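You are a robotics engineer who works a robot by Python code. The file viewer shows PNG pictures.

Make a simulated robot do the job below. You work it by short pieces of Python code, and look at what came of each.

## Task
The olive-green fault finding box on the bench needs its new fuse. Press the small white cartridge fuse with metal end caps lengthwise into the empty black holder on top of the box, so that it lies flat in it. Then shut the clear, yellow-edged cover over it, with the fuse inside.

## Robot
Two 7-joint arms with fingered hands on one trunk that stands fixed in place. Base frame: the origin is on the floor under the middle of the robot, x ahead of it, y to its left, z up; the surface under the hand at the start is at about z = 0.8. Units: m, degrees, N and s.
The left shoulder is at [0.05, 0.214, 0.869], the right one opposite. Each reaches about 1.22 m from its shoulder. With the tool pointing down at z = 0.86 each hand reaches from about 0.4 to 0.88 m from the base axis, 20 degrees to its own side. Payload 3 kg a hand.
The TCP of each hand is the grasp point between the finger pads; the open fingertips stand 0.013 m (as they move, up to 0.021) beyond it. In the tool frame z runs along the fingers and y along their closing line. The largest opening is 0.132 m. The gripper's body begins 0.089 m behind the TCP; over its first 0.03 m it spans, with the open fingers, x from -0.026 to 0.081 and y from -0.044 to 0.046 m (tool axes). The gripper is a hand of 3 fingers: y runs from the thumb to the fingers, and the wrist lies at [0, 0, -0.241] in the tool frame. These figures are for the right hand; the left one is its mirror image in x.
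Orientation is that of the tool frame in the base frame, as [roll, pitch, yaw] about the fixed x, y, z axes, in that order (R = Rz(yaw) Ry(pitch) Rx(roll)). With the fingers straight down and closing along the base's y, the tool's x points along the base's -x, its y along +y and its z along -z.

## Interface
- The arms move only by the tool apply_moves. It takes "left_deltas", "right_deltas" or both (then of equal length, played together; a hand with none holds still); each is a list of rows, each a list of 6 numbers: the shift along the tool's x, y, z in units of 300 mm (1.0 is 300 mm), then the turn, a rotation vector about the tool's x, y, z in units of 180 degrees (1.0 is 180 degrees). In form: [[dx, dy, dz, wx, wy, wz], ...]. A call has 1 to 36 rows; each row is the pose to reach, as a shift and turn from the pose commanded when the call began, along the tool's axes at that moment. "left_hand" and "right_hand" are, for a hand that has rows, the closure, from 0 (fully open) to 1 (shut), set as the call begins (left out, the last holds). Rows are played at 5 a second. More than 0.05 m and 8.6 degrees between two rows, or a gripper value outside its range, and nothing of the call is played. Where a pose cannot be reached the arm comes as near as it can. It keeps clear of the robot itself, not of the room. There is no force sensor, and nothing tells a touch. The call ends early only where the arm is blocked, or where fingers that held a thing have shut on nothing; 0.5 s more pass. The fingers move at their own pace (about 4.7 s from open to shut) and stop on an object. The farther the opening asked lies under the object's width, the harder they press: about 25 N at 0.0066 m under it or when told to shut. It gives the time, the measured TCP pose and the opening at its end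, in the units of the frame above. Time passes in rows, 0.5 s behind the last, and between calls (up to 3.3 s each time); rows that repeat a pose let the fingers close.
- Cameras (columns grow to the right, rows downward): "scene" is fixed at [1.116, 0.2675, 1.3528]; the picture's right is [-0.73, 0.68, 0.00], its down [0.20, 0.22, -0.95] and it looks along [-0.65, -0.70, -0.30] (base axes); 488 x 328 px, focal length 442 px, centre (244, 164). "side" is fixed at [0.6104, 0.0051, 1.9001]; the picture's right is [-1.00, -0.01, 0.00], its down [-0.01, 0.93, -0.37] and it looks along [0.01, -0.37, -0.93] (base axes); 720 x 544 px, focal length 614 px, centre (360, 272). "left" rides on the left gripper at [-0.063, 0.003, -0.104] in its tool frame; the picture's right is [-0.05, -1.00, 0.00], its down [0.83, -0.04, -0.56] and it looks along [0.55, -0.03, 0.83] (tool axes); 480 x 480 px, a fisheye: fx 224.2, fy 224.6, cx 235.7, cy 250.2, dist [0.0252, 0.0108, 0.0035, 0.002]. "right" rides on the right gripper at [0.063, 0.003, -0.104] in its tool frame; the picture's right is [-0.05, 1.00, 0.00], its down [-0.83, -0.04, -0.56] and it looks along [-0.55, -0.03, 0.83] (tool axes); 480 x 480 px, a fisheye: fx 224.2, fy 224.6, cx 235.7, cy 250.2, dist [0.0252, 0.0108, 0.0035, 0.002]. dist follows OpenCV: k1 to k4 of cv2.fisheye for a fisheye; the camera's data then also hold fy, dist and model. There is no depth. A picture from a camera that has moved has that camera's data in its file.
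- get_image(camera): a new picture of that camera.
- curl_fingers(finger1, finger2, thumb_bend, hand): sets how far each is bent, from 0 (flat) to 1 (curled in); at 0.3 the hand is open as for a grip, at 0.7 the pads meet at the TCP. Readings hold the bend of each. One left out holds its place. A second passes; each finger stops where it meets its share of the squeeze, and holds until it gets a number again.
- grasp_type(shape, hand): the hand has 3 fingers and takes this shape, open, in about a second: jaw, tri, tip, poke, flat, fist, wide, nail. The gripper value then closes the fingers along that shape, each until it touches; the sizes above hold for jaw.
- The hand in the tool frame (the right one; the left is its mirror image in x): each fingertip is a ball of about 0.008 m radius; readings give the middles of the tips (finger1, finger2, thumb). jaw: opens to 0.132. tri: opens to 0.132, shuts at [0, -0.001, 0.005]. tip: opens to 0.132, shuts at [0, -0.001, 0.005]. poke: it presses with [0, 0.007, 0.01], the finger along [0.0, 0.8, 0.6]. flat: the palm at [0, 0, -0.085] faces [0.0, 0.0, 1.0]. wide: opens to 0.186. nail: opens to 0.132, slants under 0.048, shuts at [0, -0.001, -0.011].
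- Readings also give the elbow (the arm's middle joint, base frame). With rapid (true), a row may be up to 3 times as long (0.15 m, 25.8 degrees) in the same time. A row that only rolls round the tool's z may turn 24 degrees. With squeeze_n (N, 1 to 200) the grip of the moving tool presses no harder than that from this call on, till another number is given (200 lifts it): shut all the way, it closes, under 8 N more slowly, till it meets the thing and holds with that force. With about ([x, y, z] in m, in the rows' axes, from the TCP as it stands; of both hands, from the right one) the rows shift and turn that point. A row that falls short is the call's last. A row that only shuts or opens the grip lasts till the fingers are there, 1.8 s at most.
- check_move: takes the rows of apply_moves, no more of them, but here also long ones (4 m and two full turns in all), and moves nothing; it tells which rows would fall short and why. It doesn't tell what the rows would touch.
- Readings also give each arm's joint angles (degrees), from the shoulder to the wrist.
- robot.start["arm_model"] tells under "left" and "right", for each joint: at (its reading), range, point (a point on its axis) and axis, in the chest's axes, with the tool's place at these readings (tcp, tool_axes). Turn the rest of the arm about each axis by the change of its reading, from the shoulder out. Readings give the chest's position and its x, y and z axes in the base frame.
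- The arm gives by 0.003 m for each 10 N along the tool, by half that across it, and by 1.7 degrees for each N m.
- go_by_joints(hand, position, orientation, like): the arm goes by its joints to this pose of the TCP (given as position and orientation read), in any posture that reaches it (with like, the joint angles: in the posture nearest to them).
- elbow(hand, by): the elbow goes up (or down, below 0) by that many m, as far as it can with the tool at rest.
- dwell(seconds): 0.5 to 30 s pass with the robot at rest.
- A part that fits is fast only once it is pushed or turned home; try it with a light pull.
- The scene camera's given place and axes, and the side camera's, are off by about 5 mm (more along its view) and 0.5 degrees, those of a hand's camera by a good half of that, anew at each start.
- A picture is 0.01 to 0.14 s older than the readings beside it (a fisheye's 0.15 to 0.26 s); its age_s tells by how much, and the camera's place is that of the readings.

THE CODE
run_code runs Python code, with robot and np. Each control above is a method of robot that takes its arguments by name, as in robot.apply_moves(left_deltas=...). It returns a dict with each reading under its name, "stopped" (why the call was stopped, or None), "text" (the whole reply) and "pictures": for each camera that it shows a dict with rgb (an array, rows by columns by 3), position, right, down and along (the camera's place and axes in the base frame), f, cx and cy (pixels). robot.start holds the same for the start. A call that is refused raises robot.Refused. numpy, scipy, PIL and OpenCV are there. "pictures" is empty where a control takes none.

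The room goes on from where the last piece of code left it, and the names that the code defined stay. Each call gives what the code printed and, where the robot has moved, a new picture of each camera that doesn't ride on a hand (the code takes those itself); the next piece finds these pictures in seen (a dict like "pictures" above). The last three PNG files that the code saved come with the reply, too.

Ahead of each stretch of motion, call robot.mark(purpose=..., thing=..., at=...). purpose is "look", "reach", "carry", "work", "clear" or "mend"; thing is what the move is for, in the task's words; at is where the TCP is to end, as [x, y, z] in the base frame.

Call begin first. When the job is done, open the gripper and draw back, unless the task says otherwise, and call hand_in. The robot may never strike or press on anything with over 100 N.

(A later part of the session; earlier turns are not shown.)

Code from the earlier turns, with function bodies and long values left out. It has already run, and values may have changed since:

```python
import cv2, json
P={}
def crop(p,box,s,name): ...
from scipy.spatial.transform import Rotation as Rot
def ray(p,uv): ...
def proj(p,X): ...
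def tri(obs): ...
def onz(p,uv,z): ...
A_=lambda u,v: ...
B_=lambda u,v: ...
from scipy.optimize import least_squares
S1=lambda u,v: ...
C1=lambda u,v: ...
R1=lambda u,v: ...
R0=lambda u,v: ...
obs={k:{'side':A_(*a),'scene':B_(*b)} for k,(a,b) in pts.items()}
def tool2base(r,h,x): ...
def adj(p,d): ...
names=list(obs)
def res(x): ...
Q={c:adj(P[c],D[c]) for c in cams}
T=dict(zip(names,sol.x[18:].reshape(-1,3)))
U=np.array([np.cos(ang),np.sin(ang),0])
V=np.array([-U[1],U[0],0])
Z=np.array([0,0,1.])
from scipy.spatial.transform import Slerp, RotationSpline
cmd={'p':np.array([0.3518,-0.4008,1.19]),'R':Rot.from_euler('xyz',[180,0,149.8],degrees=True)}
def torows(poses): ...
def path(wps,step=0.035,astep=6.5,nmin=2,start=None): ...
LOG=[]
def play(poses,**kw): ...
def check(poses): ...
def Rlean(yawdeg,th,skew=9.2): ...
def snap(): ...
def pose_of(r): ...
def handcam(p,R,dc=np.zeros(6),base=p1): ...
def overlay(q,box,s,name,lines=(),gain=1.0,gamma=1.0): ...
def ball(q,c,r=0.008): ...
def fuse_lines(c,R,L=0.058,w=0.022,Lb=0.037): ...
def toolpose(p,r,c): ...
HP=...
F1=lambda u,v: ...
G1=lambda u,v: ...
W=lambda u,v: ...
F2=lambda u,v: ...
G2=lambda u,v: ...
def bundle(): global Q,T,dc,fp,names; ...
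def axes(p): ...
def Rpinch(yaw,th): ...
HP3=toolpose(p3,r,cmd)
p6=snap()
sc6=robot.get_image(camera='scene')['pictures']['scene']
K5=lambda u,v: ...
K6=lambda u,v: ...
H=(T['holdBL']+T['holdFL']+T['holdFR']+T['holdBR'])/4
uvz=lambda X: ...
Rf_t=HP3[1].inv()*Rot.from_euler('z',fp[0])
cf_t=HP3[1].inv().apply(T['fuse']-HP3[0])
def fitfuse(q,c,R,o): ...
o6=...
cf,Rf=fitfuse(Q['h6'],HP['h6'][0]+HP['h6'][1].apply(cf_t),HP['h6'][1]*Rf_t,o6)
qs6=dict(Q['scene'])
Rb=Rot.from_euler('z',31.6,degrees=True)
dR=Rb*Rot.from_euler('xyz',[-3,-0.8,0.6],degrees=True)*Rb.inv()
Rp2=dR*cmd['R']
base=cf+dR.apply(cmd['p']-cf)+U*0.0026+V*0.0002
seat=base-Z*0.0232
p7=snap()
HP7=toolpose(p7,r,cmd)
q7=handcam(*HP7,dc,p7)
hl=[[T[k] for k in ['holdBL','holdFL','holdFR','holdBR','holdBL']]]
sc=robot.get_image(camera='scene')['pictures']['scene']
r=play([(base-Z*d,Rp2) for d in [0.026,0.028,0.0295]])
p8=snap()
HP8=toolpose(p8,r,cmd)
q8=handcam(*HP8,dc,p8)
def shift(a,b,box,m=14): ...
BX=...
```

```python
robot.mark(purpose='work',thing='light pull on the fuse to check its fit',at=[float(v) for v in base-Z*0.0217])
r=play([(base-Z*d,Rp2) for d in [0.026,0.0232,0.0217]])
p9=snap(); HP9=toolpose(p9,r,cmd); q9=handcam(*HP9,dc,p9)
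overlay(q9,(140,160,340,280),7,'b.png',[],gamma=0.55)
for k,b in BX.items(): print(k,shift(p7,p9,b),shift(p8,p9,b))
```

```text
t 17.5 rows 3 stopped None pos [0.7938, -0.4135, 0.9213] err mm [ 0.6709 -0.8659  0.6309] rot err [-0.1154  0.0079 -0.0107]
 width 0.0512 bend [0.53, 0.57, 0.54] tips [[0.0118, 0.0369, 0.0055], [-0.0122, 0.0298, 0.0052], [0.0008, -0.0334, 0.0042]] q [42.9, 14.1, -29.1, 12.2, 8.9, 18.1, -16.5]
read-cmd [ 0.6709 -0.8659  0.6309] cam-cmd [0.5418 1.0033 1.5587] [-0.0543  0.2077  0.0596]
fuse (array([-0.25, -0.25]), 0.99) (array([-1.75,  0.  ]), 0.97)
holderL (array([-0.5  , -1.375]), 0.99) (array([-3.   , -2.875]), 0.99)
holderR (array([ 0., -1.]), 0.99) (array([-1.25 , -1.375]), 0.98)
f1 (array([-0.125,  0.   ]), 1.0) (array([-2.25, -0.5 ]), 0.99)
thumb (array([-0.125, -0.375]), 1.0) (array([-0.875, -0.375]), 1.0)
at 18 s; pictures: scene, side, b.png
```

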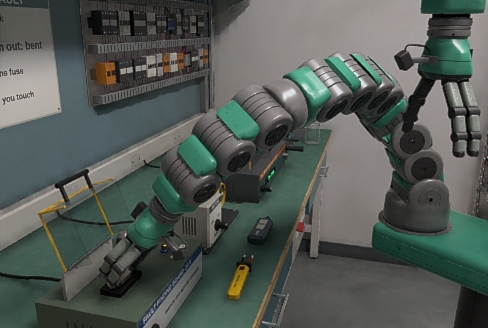

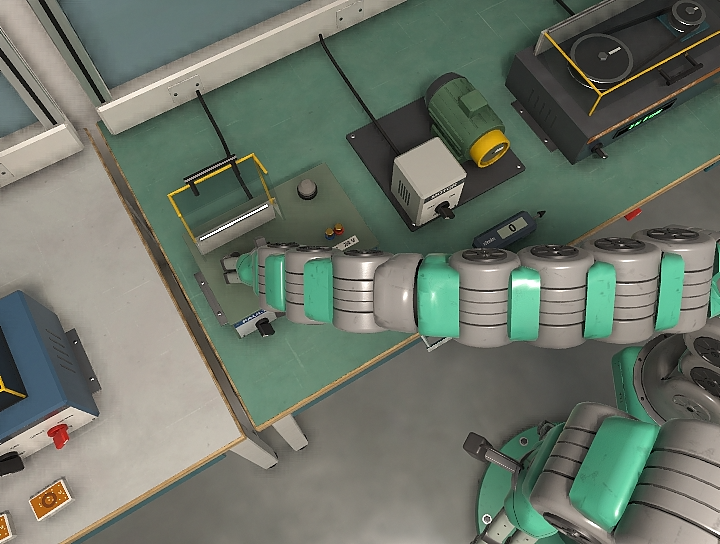

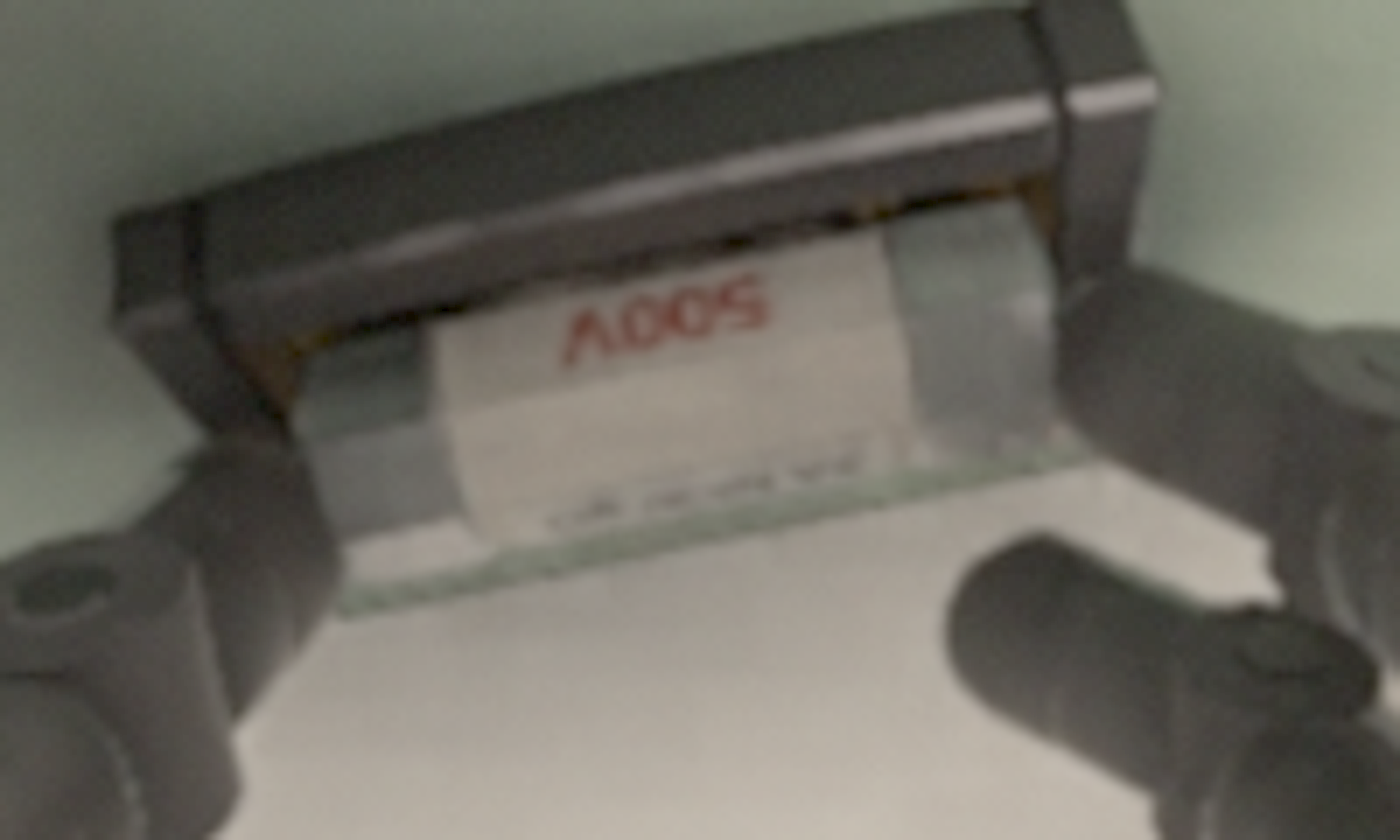

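```python
robot.mark(purpose='work',thing='light pull on the fuse to check its fit',at=[float(v) for v in base-Z*0.0202])
r=play([(base-Z*d,Rp2) for d in [0.0202]])
p10=snap(); HP10=toolpose(p10,r,cmd)
overlay(p10,(140,150,340,280),7,'b.png',[],gamma=0.55)
for k,b in BX.items(): print(k,shift(p7,p10,b),shift(p9,p10,b))
for i in [-4,-3]:
    rr_=LOG[i][1]; print([np.round(uvz(tool2base(rr_,'right',c)),1) for c in rr_['right_fingertips']])
```

```text
t 18.2 rows 1 stopped None pos [0.7936, -0.4117, 0.9234] err mm [0.4709 0.9341 1.2309] rot err [-0.1154  0.0079 -0.0107]
 width 0.0481 bend [0.52, 0.59, 0.56] tips [[0.0117, 0.0377, 0.0056], [-0.0123, 0.0272, 0.0052], [-0.0004, -0.0332, 0.0039]] q [42.9, 14.1, -29.1, 12.2, 8.9, 18.1, -16.6]
read-cmd [0.4709 0.9341 1.2309] cam-cmd [0.2569 2.0413 0.6979] [0.0701 0.1695 0.0667]
fuse (array([ 2.75, -0.25]), 0.96) (array([3., 0.]), 0.98)
holderL (array([-1.375, -3.75 ]), 0.99) (array([-0.875, -2.375]), 0.99)
holderR (array([-0.125, -3.25 ]), 0.98) (array([-0.125, -2.25 ]), 0.98)
f1 (array([-0.375, -0.625]), 0.98) (array([-0.125, -0.5  ]), 0.99)
thumb (array([ 2.5 , -0.25]), 1.0) (array([2.625, 0.125]), 0.99)
[array([37.5,  3.1, 12.1]), array([ 25.9, -16.1,  25. ]), array([-33.8,   1.7,  12.6])]
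[array([37. ,  2.9, 10.5]), array([ 25.1, -15.3,  23.4]), array([-34.5,   2.7,  12. ])]
at 18 s; pictures: scene, side, b.png
```

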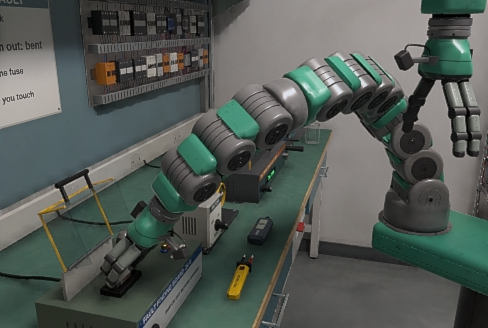

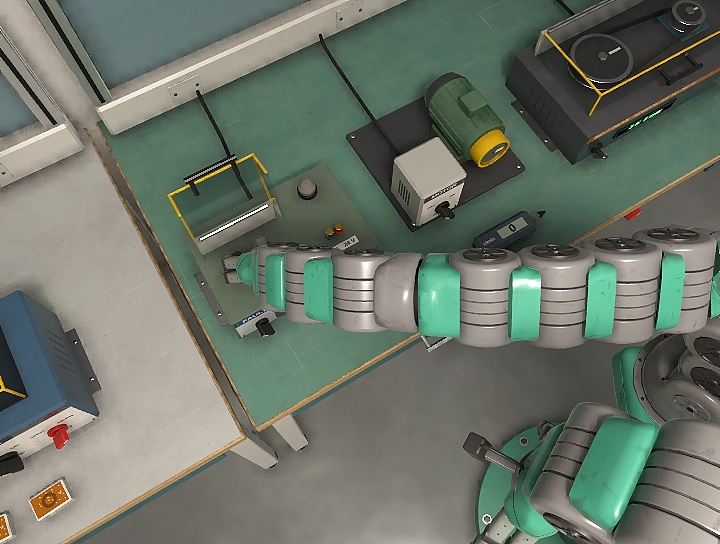

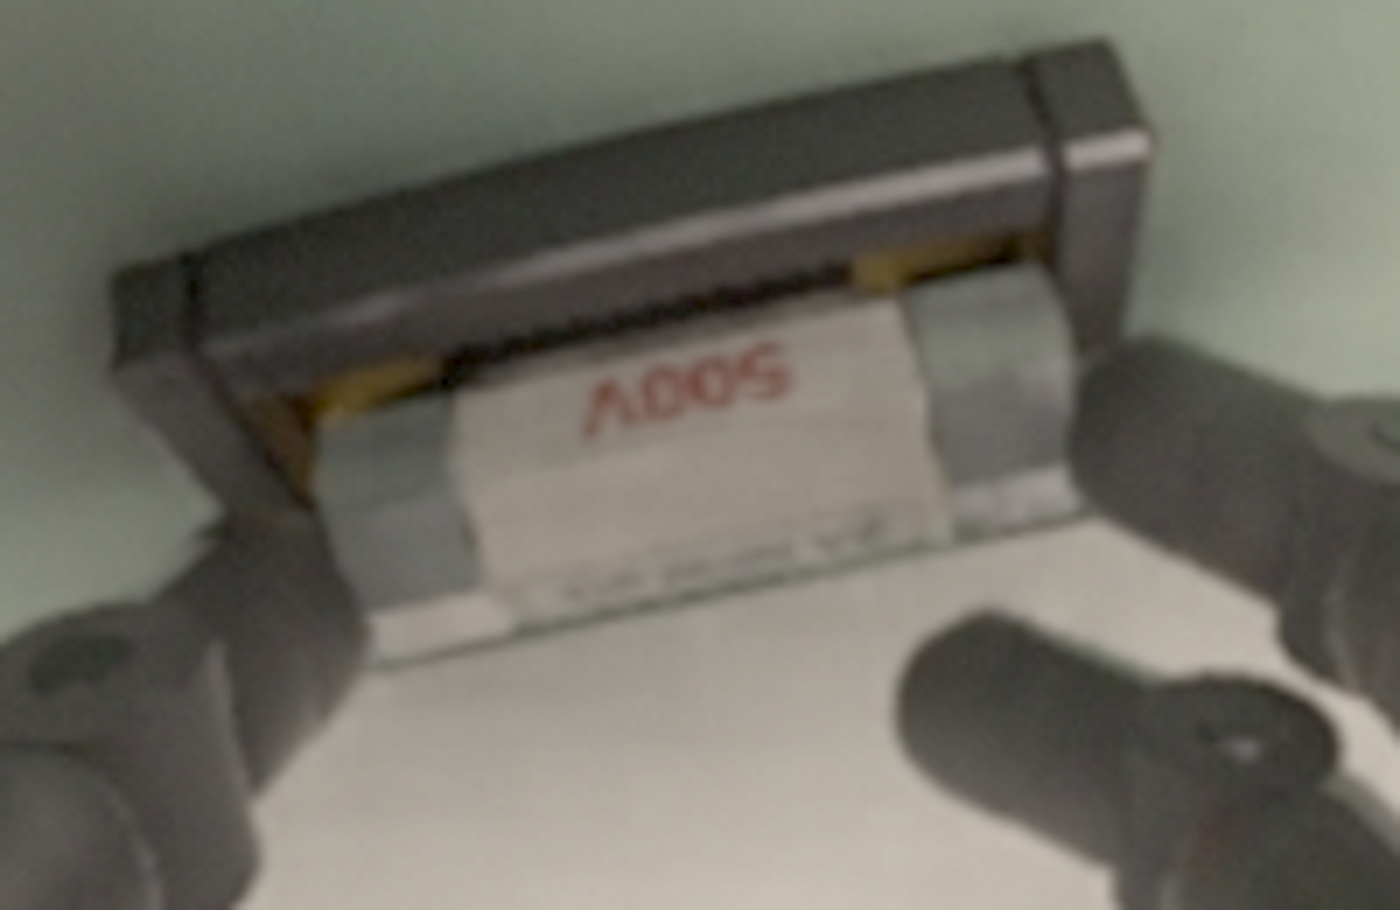

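```python
base2=base-U*0.0015-V*0.0007
robot.mark(purpose='work',thing='lift the fuse clear to press it home again',at=[float(v) for v in base2-Z*0.012])
r=play([(base2-Z*d,Rp2) for d in [0.017,0.0135,0.012]],squeeze_n=25)
p11=snap(); HP11=toolpose(p11,r,cmd); q11=handcam(*HP11,dc,p11)
overlay(q11,(150,135,320,255),8,'b.png',[],gamma=0.55)
for k in ['fuse','thumb']: print(k,shift(p7,p11,BX[k]),shift(p7,p6,BX[k]))
```

```text
t 19.3 rows 3 stopped None pos [0.7925, -0.4126, 0.9315] err mm [0.2815 1.4164 1.1309] rot err [-0.1154  0.0079 -0.0107]
 width 0.0478 bend [0.52, 0.59, 0.56] tips [[0.0122, 0.0384, 0.0058], [-0.012, 0.0259, 0.0048], [0.0, -0.0319, 0.0039]] q [42.7, 13.9, -28.7, 12.2, 9.3, 18.3, -17.4]
read-cmd [0.2815 1.4164 1.1309] cam-cmd [0.7889 2.3757 0.5152] [ 0.0379  0.1741 -0.0673]
fuse (array([-12.5, -10. ]), 0.87) (array([  4.  , -13.75]), 0.87)
thumb (array([ 2.125, -0.25 ]), 0.99) (array([-1.5,  0. ]), 0.99)
at 19 s; pictures: scene, side, b.png
```

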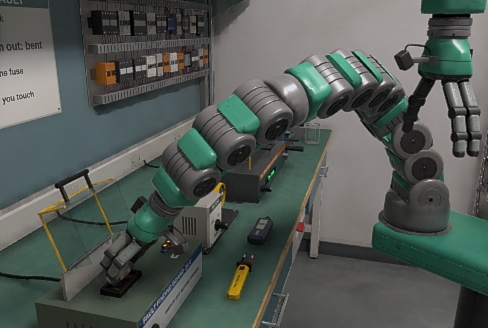

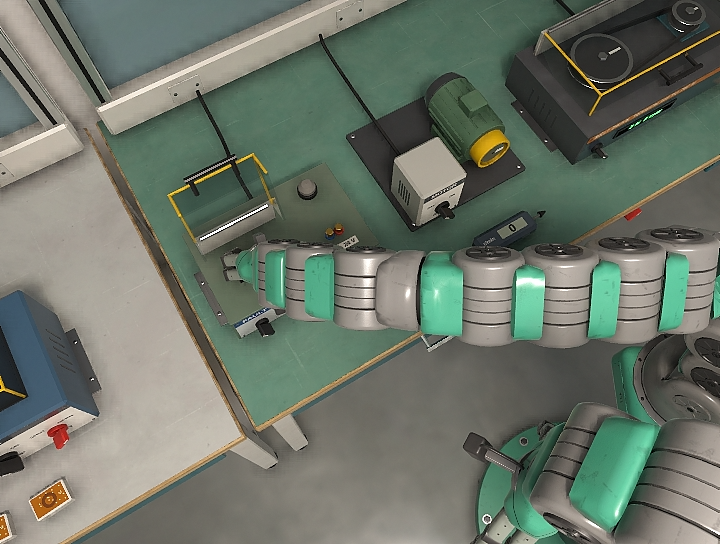

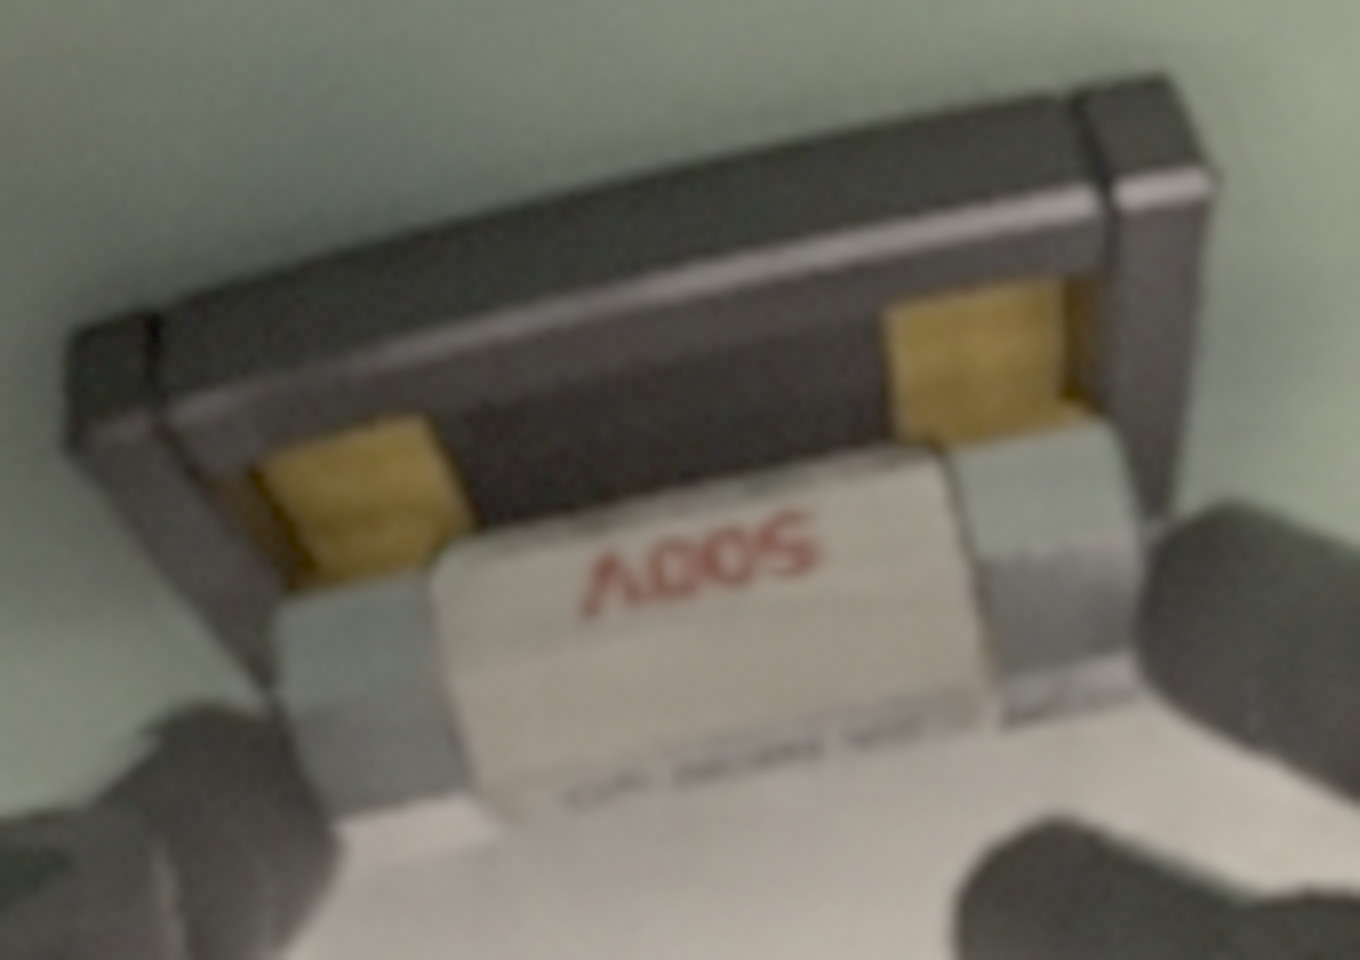

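```python
K=lambda u,v:(150+u/8,135+v/8)
def refine(hp,img,o):
    def f(x):
        q=handcam(hp[0]+x[:3],Rot.from_rotvec(x[3:])*hp[1],dc,img)
        r=list(x[:3]/0.0008)+list(x[3:]/np.radians(0.15))
        for k,uv in o.items(): r+=list((proj(q,T[k])-uv)/0.5)
        return r
    s_=least_squares(f,np.zeros(6),x_scale=0.001); x=s_.x; print('refine',x,np.round(s_.fun[6:],1))
    hp=(hp[0]+x[:3],Rot.from_rotvec(x[3:])*hp[1]); return hp,handcam(*hp,dc,img)
hp,q11=refine(HP11,p11,{'holdFR':K(66,448),'holdFL':K(1216,180),'grR':K(160,420),'grL':K(1107,196),'botFR':K(68,338)})
o=[(K(1105,420),1,-22.5),(K(1136,523),1,22.5),(K(1143,650),1,67.5),(K(1137,700),1,112.5),(K(275,607),-1,-22.5),(K(290,712),-1,22.5),(K(332,822),-1,67.5),(K(358,868),-1,112.5)]
cf2,Rf2=fitfuse(q11,hp[0]+hp[1].apply(cf_t),hp[1]*Rf_t,o)
print(uvz(cf2),Rf2.as_euler('xyz',degrees=True))
```

```text
refine [ 0.0002 -0.0007 -0.0005  0.0004 -0.0012 -0.0011] [ 0.  -0.8 -1.   0.4  0.1  0.1  0.5  0.5  0.2 -0.4]
[ 0.0035 -0.0004 -0.0008  0.0827  0.0185 -0.0029] [ 0.7 -0.4 -0.8  1.6  1.1 -0.2 -1.2  0.5 -0.7  0.6  1.5 -0.7  1.   0.3
  1.  -0.3 -0.7 -0.1 -1.8  0.4  0.9 -0.3]
[ 0.7273 -0.8627 13.7487] [ 1.6041  0.0968 31.9188]
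at 19 s; pictures: none, as the robot has not moved
```

```python
base3=base2-U*0.0004+V*0.0005
seat=base3-Z*0.0227; over=-Z-0.25*V
robot.mark(purpose='work',thing='press the fuse home in the black holder',at=[float(v) for v in seat])
r=play([(seat+Z*0.007,Rp2),(seat+Z*0.003,Rp2),(seat,Rp2)]+[(seat+over*d,Rp2) for d in [0.003,0.006,0.0085,0.010]])
p12=snap(); HP12=toolpose(p12,r,cmd)
overlay(p12,(140,150,340,280),7,'b.png',[],gamma=0.55)
for k,b in BX.items(): print(k,shift(p7,p12,b,8),shift(p8,p12,b,8))
```

```text
t 21.2 rows 7 stopped None pos [0.7909, -0.4151, 0.9188] err mm [-2.026   0.8294  9.1309] rot err [-0.4673  0.6691 -0.2192]
 width 0.0503 bend [0.52, 0.58, 0.55] tips [[0.0122, 0.0384, 0.0058], [-0.0118, 0.0283, 0.0043], [-0.0007, -0.0309, 0.0035]] q [42.9, 14.4, -29.1, 12.1, 7.7, 18.4, -16.0]
read-cmd [-2.026   0.8294  9.1309] cam-cmd [-0.5808  2.6894  8.8563] [-0.487   0.7896 -0.022 ]
fuse (array([3.25, 0.5 ]), 0.99) (array([1.75 , 0.625]), 0.98)
holderL (array([5.75, 0.75]), 0.99) (array([ 3.25, -0.75]), 0.99)
holderR (array([ 3.   , -0.125]), 0.98) (array([ 1.75, -0.5 ]), 0.98)
f1 (array([3.625, 0.625]), 0.99) (array([2.  , 0.25]), 1.0)
thumb (array([0.375, 0.875]), 0.99) (array([-0.25,  0.75]), 1.0)
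at 21 s; pictures: scene, side, b.png
```

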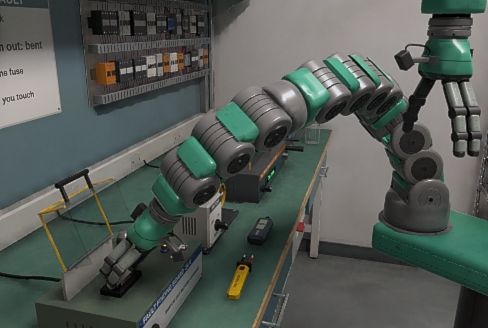

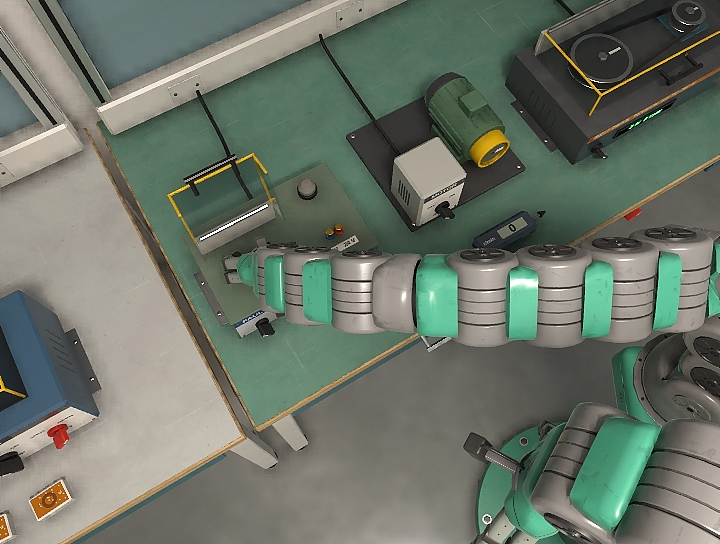

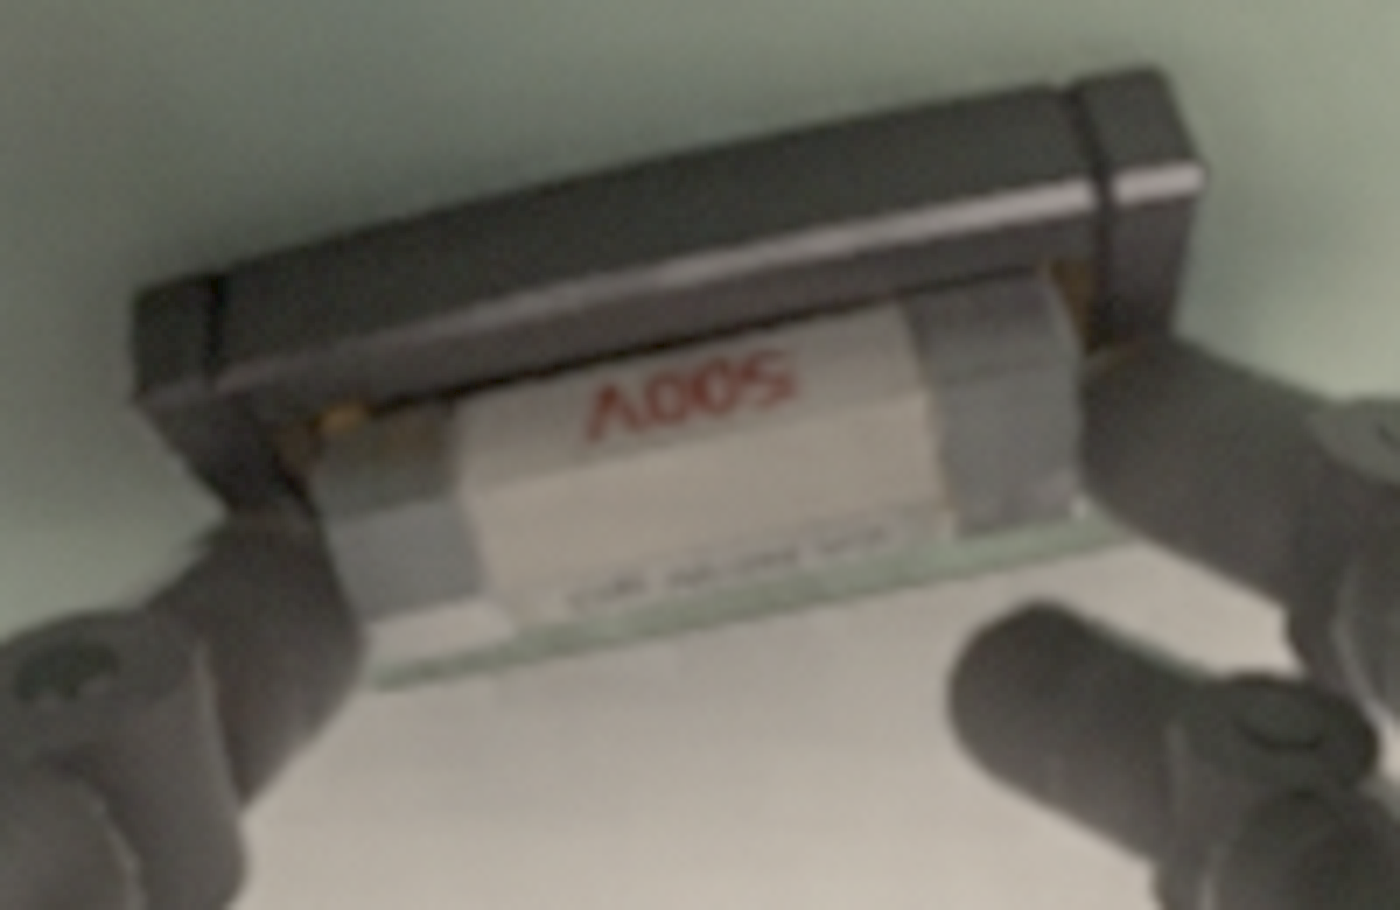

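```python
for k in ['grL','grR']:
    print('px per mm up',proj(handcam(HP9[0]+Z*0.001,HP9[1],dc),T[k])-proj(handcam(*HP9,dc),T[k]))
robot.mark(purpose='work',thing='light pull on the fuse to check its fit',at=[float(v) for v in base3-Z*0.021])
r=play([(seat+over*0.006,Rp2),(seat+over*0.002,Rp2),(base3-Z*0.0220,Rp2)])
p13=snap(); HP13=toolpose(p13,r,cmd)
r=play([(base3-Z*0.0210,Rp2)])
p14=snap(); HP14=toolpose(p14,r,cmd)
for k,b in BX.items(): print(k,shift(p12,p13,b,8),shift(p13,p14,b,8),'vs p10',shift(p10,p14,b,8))
overlay(p14,(140,150,340,280),7,'b.png',[],gamma=0.55)
```

```text
px per mm up [-0.5636 -1.5108]
px per mm up [ 0.0031 -1.554 ]
t 22.3 rows 3 stopped None pos [0.792, -0.4118, 0.9206] err mm [0.3842 2.0002 0.2309] rot err [ 0.1008 -0.0007  0.0456]
 width 0.0497 bend [0.52, 0.58, 0.55] tips [[0.0121, 0.037, 0.0057], [-0.0127, 0.0287, 0.0039], [-0.0004, -0.0333, 0.0036]] q [42.4, 14.1, -28.8, 12.5, 8.8, 17.9, -16.7]
read-cmd [0.3842 2.0002 0.2309] cam-cmd [ 0.9092  2.0893 -0.6264] [0.0882 0.1407 0.0594]
t 23.0 rows 1 stopped None pos [0.7909, -0.4137, 0.9217] err mm [-0.7158  0.1002  0.3309] rot err [ 0.1008 -0.0007  0.0456]
 width 0.0498 bend [0.52, 0.57, 0.56] tips [[0.0121, 0.037, 0.0057], [-0.0127, 0.0287, 0.0039], [-0.0004, -0.0333, 0.0036]] q [42.4, 14.1, -28.8, 12.5, 8.9, 17.9, -16.8]
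read-cmd [-0.7158  0.1002  0.3309] cam-cmd [0.5318 0.7416 0.191 ] [-0.1208  0.1512  0.1037]
fuse (array([-1.875, -0.625]), 0.98) (array([-0.5  , -0.125]), 0.97) vs p10 (array([-1.875,  0.   ]), 0.98)
holderL (array([-2.   , -1.875]), 0.99) (array([-1.625, -2.   ]), 0.99) vs p10 (array([3.5  , 0.625]), 0.99)
holderR (array([-0.75, -1.  ]), 0.98) (array([-0.125, -1.5  ]), 0.98) vs p10 (array([2.125, 0.625]), 0.96)
f1 (array([-2.375, -0.375]), 1.0) (array([-1.125, -0.25 ]), 1.0) vs p10 (array([0.625, 0.5  ]), 0.99)
thumb (array([ 0.  , -0.75]), 1.0) (array([-0.125, -0.125]), 1.0) vs p10 (array([-2.125,  0.125]), 1.0)
at 23 s; pictures: scene, side, b.png
```

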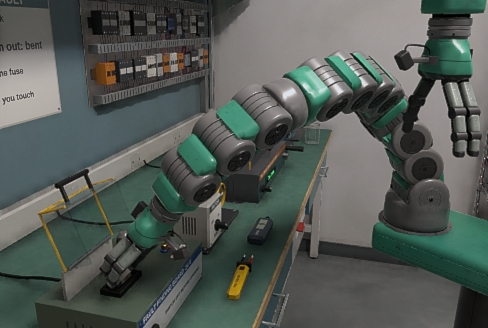

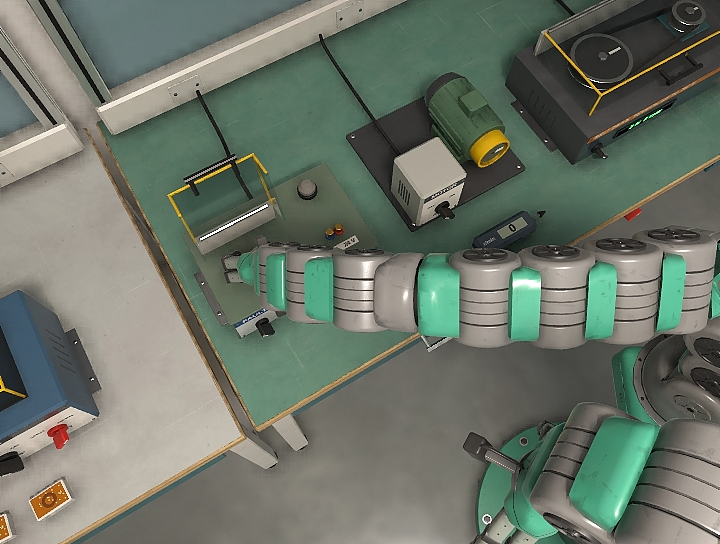

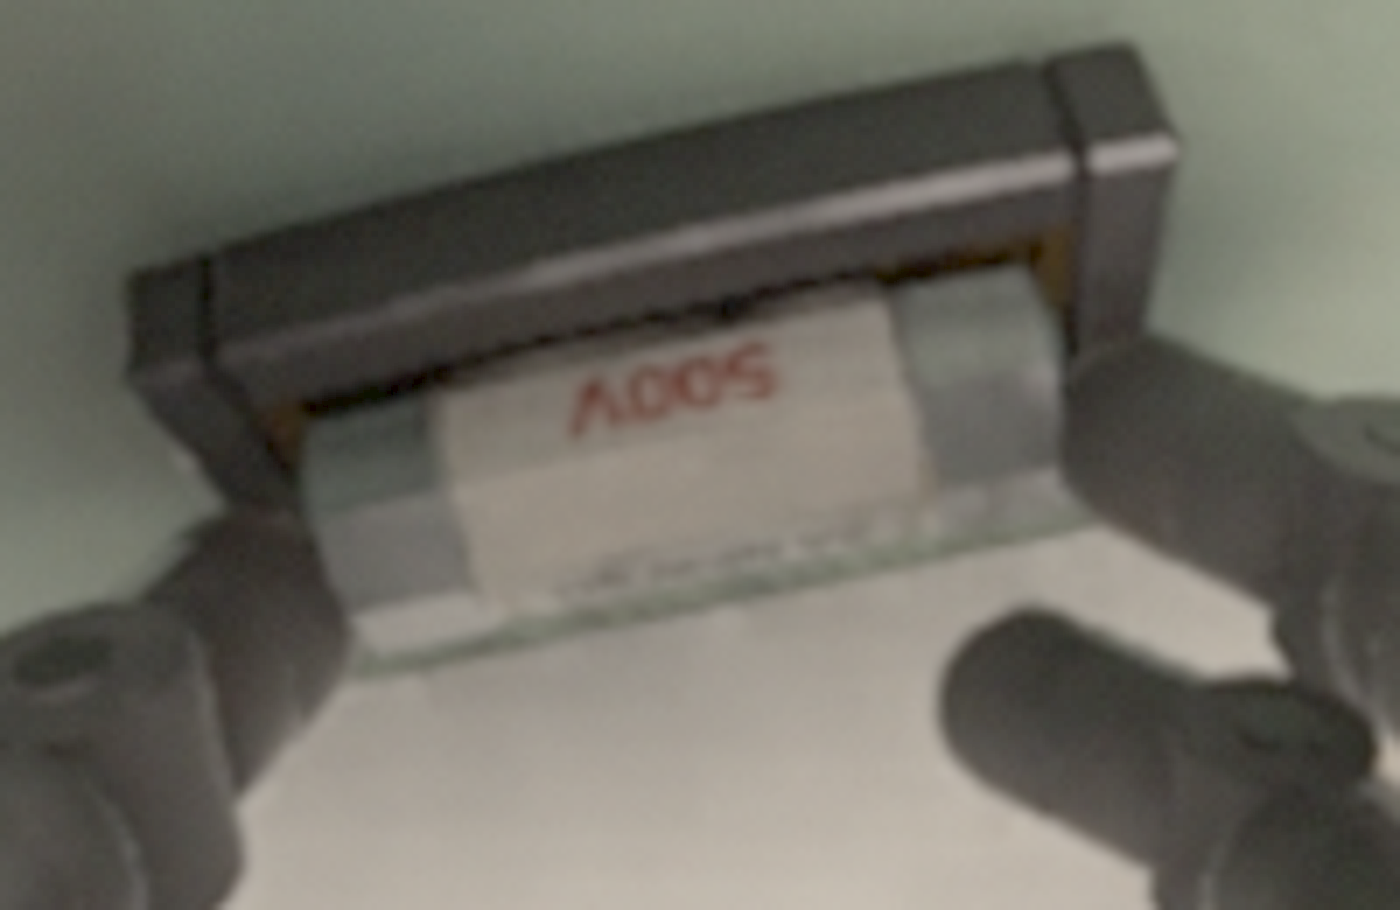

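```python
seat2=seat+U*0.0012
robot.mark(purpose='work',thing='press the fuse home in the black holder',at=[float(v) for v in seat2])
r=play([(seat2,Rp2),(seat2+over*0.004,Rp2),(seat2+over*0.007,Rp2),(seat2+over*0.005,Rp2),(seat2+over*0.0008,Rp2)])
p15=snap()
robot.mark(purpose='clear',thing='white cartridge fuse',at=[float(v) for v in cmd['p']])
r=play([(cmd['p'],Rp2)],right_hand=0.47)
p16=snap(); HP16=toolpose(p16,r,cmd)
for k,b in BX.items(): print(k,shift(p12,p15,b,8),shift(p15,p16,b,8))
overlay(p16,(140,150,340,280),7,'b.png',[],gamma=0.55)
sc=robot.get_image(camera='scene')['pictures']['scene']; qs6['rgb']=sc['rgb']
overlay(qs6,(85,230,165,305),13,'c.png',[],gamma=0.6)
overlay(Q['scene'],(30,160,125,230),13,'a.png',[],gamma=0.7)
```

```text
t 24.5 rows 5 stopped None pos [0.793, -0.4138, 0.9206] err mm [ 0.2574 -0.4583  1.7309] rot err [-0.1931  0.5074 -0.2488]
 width 0.0499 bend [0.52, 0.58, 0.55] tips [[0.0122, 0.0379, 0.0062], [-0.0121, 0.028, 0.0041], [-0.0003, -0.0322, 0.0022]] q [42.6, 14.3, -28.8, 12.2, 8.0, 18.3, -16.2]
t 26.0 rows 1 stopped None pos [0.7943, -0.4134, 0.9179] err mm [ 1.5574 -0.0583 -0.9691] rot err [-0.0216  0.0424 -0.0107]
 width 0.0706 bend [0.49, 0.49, 0.48] tips [[0.012, 0.0427, 0.0051], [-0.0117, 0.0417, 0.0048], [0.0005, -0.0448, 0.0041]] q [42.5, 14.3, -28.8, 12.4, 8.3, 17.9, -16.3]
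read-cmd [ 1.5574 -0.0583 -0.9691] cam-cmd [ 1.0579 -0.1346 -0.5207] [0.035  0.0818 0.0652]
fuse (array([-1.5, -0.5]), 0.98) (array([ 1.25 , -0.875]), 0.96)
holderL (array([-1.875, -0.875]), 0.99) (array([-1.75 ,  1.125]), 0.99)
holderR (array([-0.875, -0.25 ]), 0.98) (array([-3.   ,  2.125]), 0.95)
f1 (array([-1.375, -0.125]), 1.0) (array([8. , 0.5]), 0.94)
thumb (array([ 0.   , -0.375]), 1.0) (array([-8., -4.]), 0.83)
at 26 s; pictures: scene, side, b.png, c.png, a.png
```

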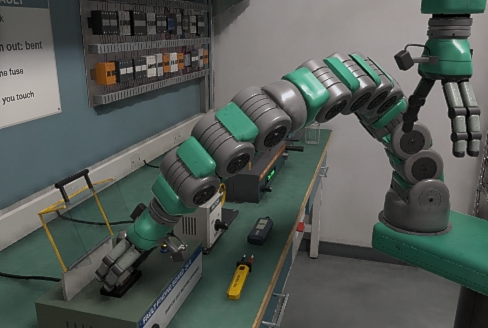

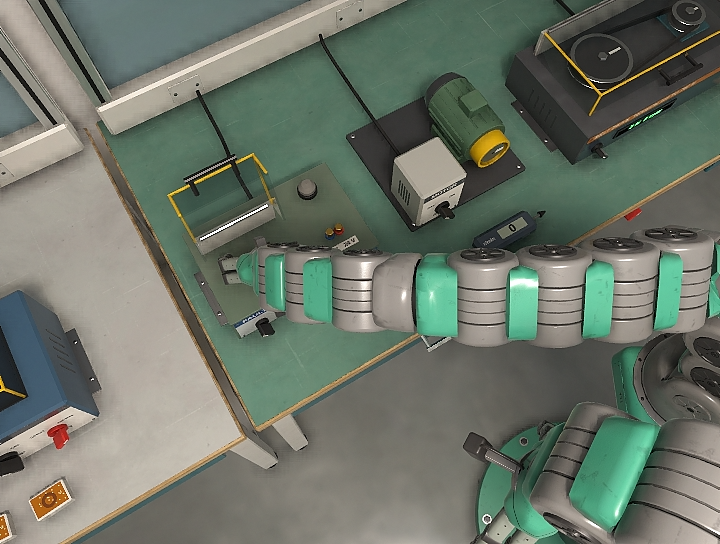

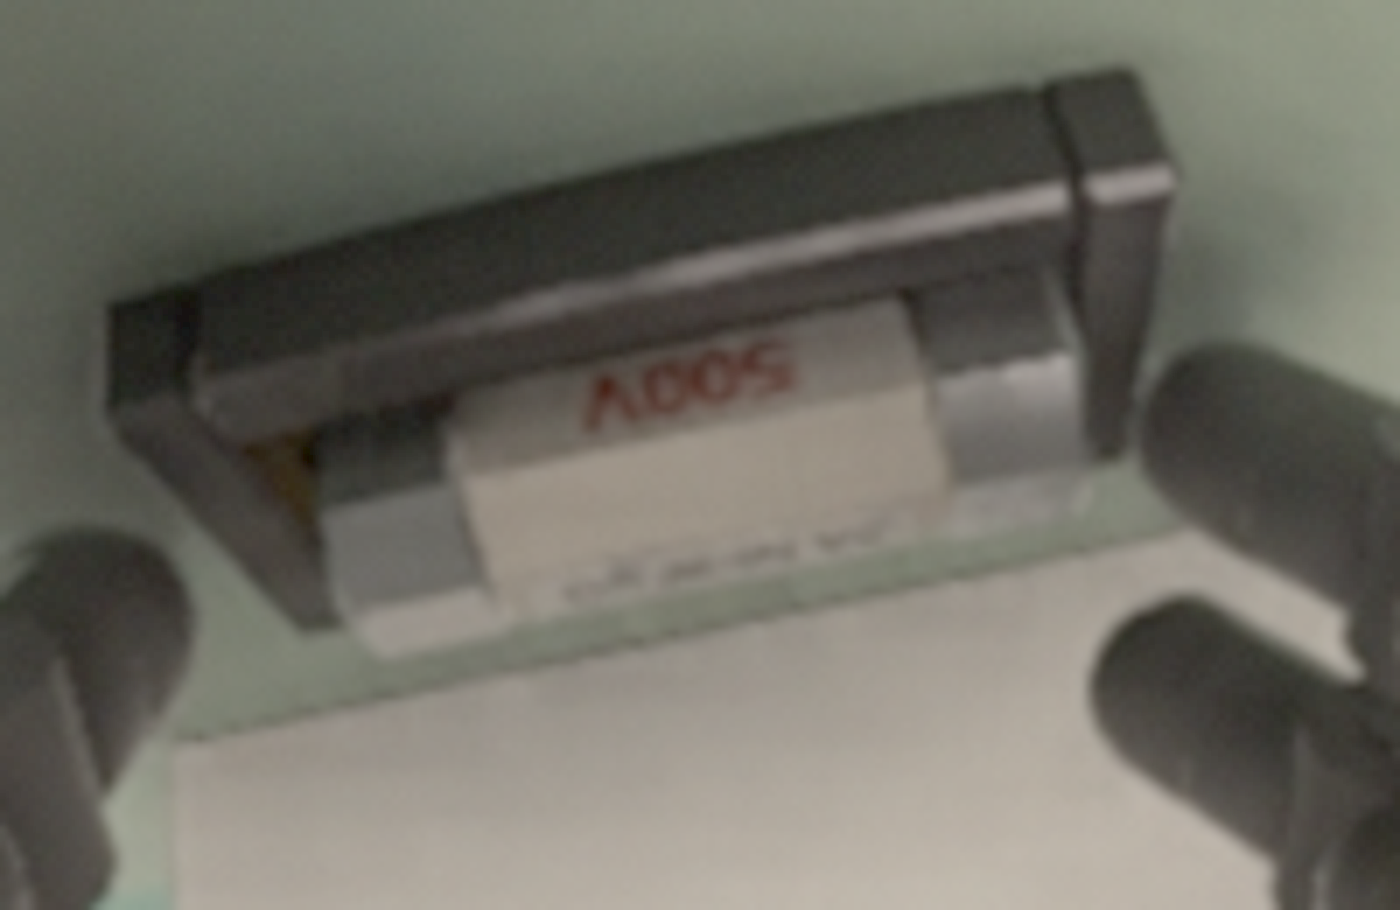

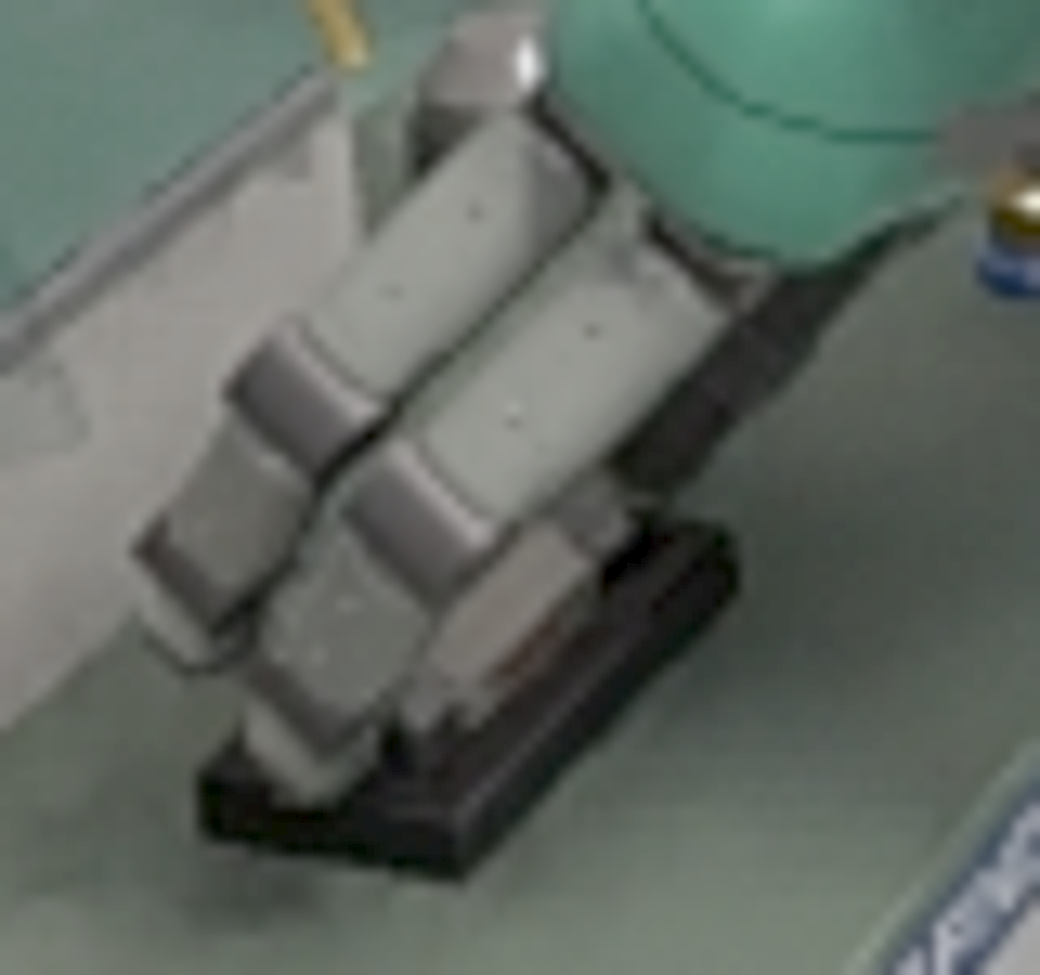

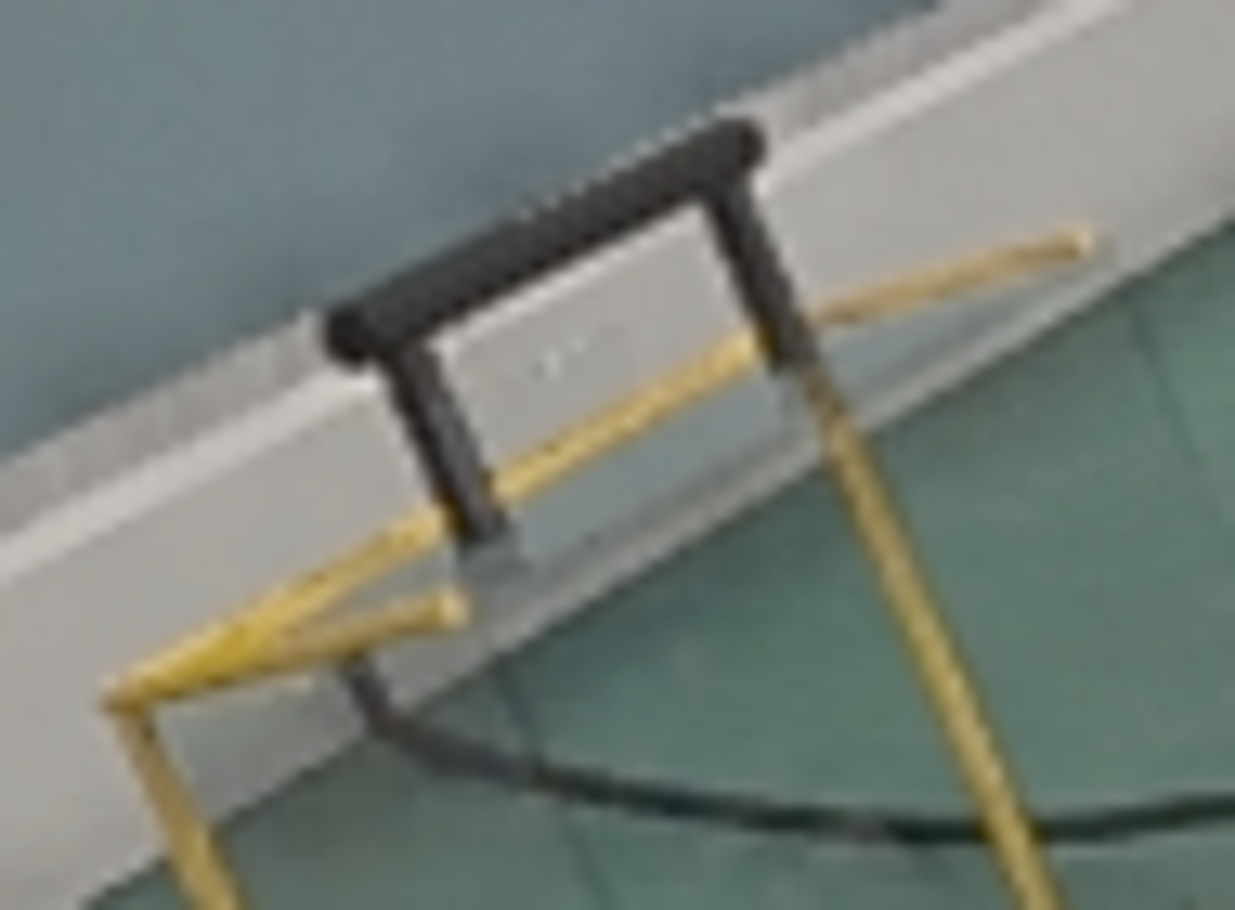

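```python
K=lambda u,v:(140+u/7,150+v/7)
hp16,q16=refine(HP16,p16,{'holdFR':K(108,422),'holdFL':K(1178,176),'grR':K(186,397),'grL':K(1077,192),'botFR':K(108,308),'holdBL':K(1122,458),'holdBR':K(302,632)})
o=[(K(1076,350),1,22.5),(K(1086,462),1,67.5),(K(1082,506),1,112.5),(K(320,512),-1,22.5),(K(352,618),-1,67.5),(K(378,658),-1,112.5)]
cf3,Rf3=fitfuse(q16,H+Z*0.003,Rb,o); print(uvz(cf3),Rf3.as_euler('xyz',degrees=True))
hp12,q12=refine(HP12,p12,{'holdFR':K(134,402),'holdFL':K(1207,172),'grR':K(208,380),'grL':K(1103,187),'botFR':K(134,292)})
o=[(K(1072,355),1,22.5),(K(1082,470),1,67.5),(K(1078,515),1,112.5),(K(324,524),-1,22.5),(K(358,626),-1,67.5),(K(380,668),-1,112.5)]
cf4,Rf4=fitfuse(q12,H+Z*0.003,Rb,o); print(uvz(cf4),Rf4.as_euler('xyz',degrees=True))
overlay(qs6,(85,230,165,305),13,'c.png',fuse_lines(cf3,Rf3,0.034,fp[2])[:2]+hl,gamma=0.6)
```

```text
refine [ 0.0006 -0.0002 -0.0008  0.0011 -0.0016 -0.0003] [-0.9 -1.3 -1.5  0.8  1.6 -0.   0.   0.7 -0.4  0.5  1.8 -0.4 -0.4 -0.5]
[ 0.0023  0.0003 -0.0007  0.0064  0.0057 -0.0064] [ 0.5  0.3 -0.7  0.1  0.3 -0.4 -0.4  0.2  0.9 -0.7 -0.4  1.  -0.6  0.6
 -0.7 -0.4  1.3 -0.3]
[2.3037 0.2957 2.2539] [ 0.3654  0.3301 31.2358]
refine [ 0.0007 -0.0003  0.0021  0.0003  0.0004 -0.0006] [-1.7 -0.3 -0.9  0.2  2.2  0.3  1.4  0.1 -1.   0.4]
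[-0.     -0.0011 -0.0004  0.002   0.0191 -0.0016] [-0.  -1.1 -0.4  0.   1.1 -0.1 -0.3  0.9  1.1 -0.9  0.1  0.4 -1.   0.2
 -1.5 -0.1  1.5 -0.6]
[-0.0149 -1.1413  2.6006] [ 0.1109  1.0936 31.5083]
at 26 s; pictures: c.png
```

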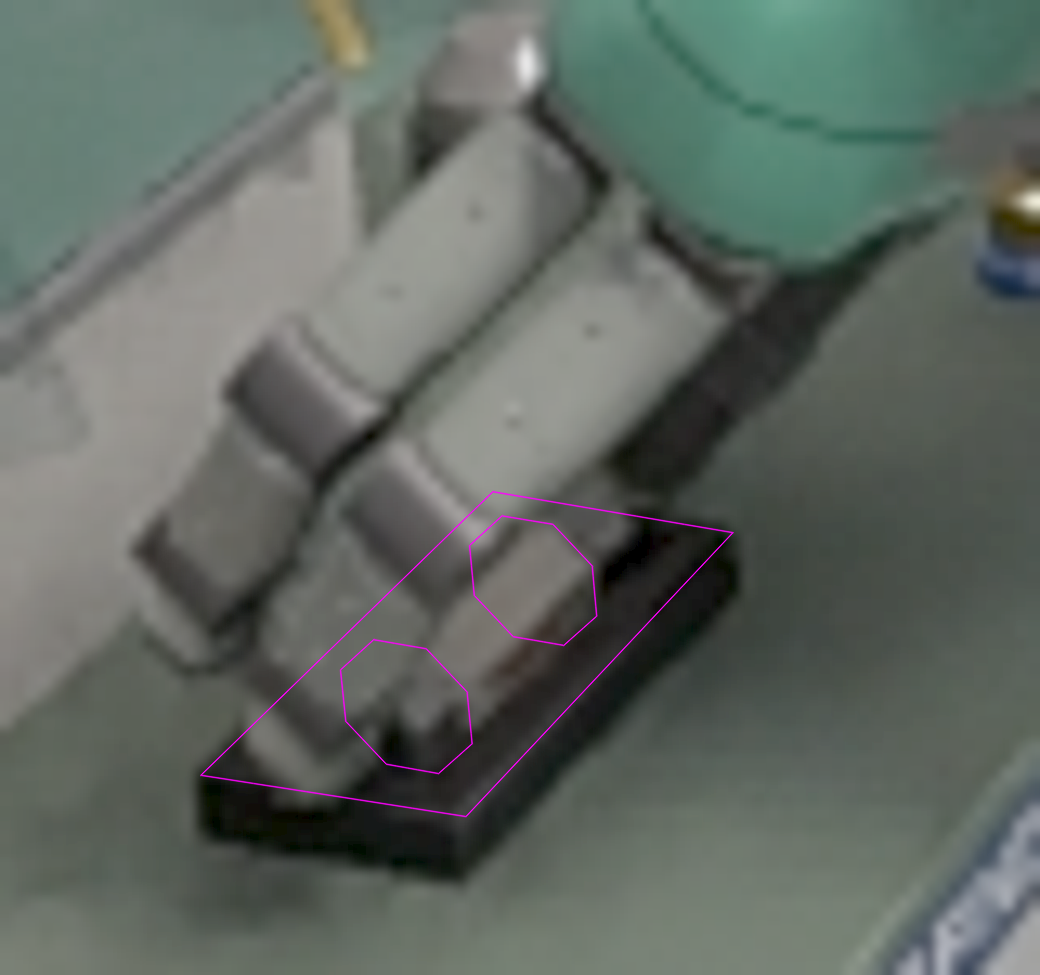

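```python
Rt=Rlean(31.6,26,np.degrees(np.arctan2(0.012,0.042)))*Rot.from_euler('x',-0.5,degrees=True)
midt=np.array([0.006,-0.0005,0.0045])
top=H+U*0.002+Z*0.0205-Rt.apply(midt)
print(uvz(top),uvz(cmd['p']),np.degrees((Rt*cmd['R'].inv()).magnitude()))
robot.mark(purpose='work',thing='press the fuse home in the black holder',at=[float(v) for v in top])
sl=Slerp([0,1],Rot.concatenate([cmd['R'],Rt])); a=cmd['p']; b=top+Z*0.008
r=play([(a+(b-a)*0.4,sl(0.15)),(a+(b-a)*0.85,sl(0.45))])
r=play([(b+Z*dz,sl(f)) for dz,f in [(0,0.6),(0.001,0.75),(0.001,0.87),(0,0.95),(-0.002,1),(-0.004,1)]],right_hand=0.80,squeeze_n=200)
p17=snap(); HP17=toolpose(p17,r,cmd); q17=handcam(*HP17,dc,p17)
print([np.round(uvz(HP17[0]+HP17[1].apply(c)),1) for c in r['right_fingertips']])
overlay(q17,(140,140,340,280),7,'b.png',[],gamma=0.55)
sc=robot.get_image(camera='scene')['pictures']['scene']; qs6['rgb']=sc['rgb']
overlay(qs6,(85,230,165,305),13,'c.png',[],gamma=0.6)
```

```text
[ 0.7942 -3.3244 27.1329] [-2.7385  0.0833 17.3461] 11.328019159183357
t 26.9 rows 2 stopped None pos [0.7966, -0.414, 0.9358] err mm [-0.218   0.2347  1.8121] rot err [-0.0358  0.0362  0.0562]
 width 0.0705 bend [0.49, 0.49, 0.48] tips [[0.012, 0.0427, 0.0051], [-0.0117, 0.0417, 0.0048], [0.0005, -0.0448, 0.0041]] q [42.9, 15.3, -26.7, 10.3, 7.2, 20.9, -15.9]
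t 28.5 rows 6 stopped None pos [0.7975, -0.4147, 0.9325] err mm [-0.0372 -0.3077 -0.1559] rot err [-0.2913  0.0499  0.179 ]
 width 0.0262 bend [0.62, 0.63, 0.62] tips [[0.0125, 0.0216, 0.0059], [-0.0117, 0.0203, 0.0057], [-0.0003, -0.0208, 0.0037]] q [42.7, 16.7, -24.7, 8.7, 6.9, 23.3, -14.8]
read-cmd [-0.0372 -0.3077 -0.1559] cam-cmd [ 0.0767  2.0564 -1.1031] [-0.1221  0.2041  0.3413]
[array([25.3,  0.2, 22.9]), array([ 17.5, -20.3,  33.1]), array([-19. ,   0.3,  24.9])]
at 28 s; pictures: scene, side, b.png, c.png
```

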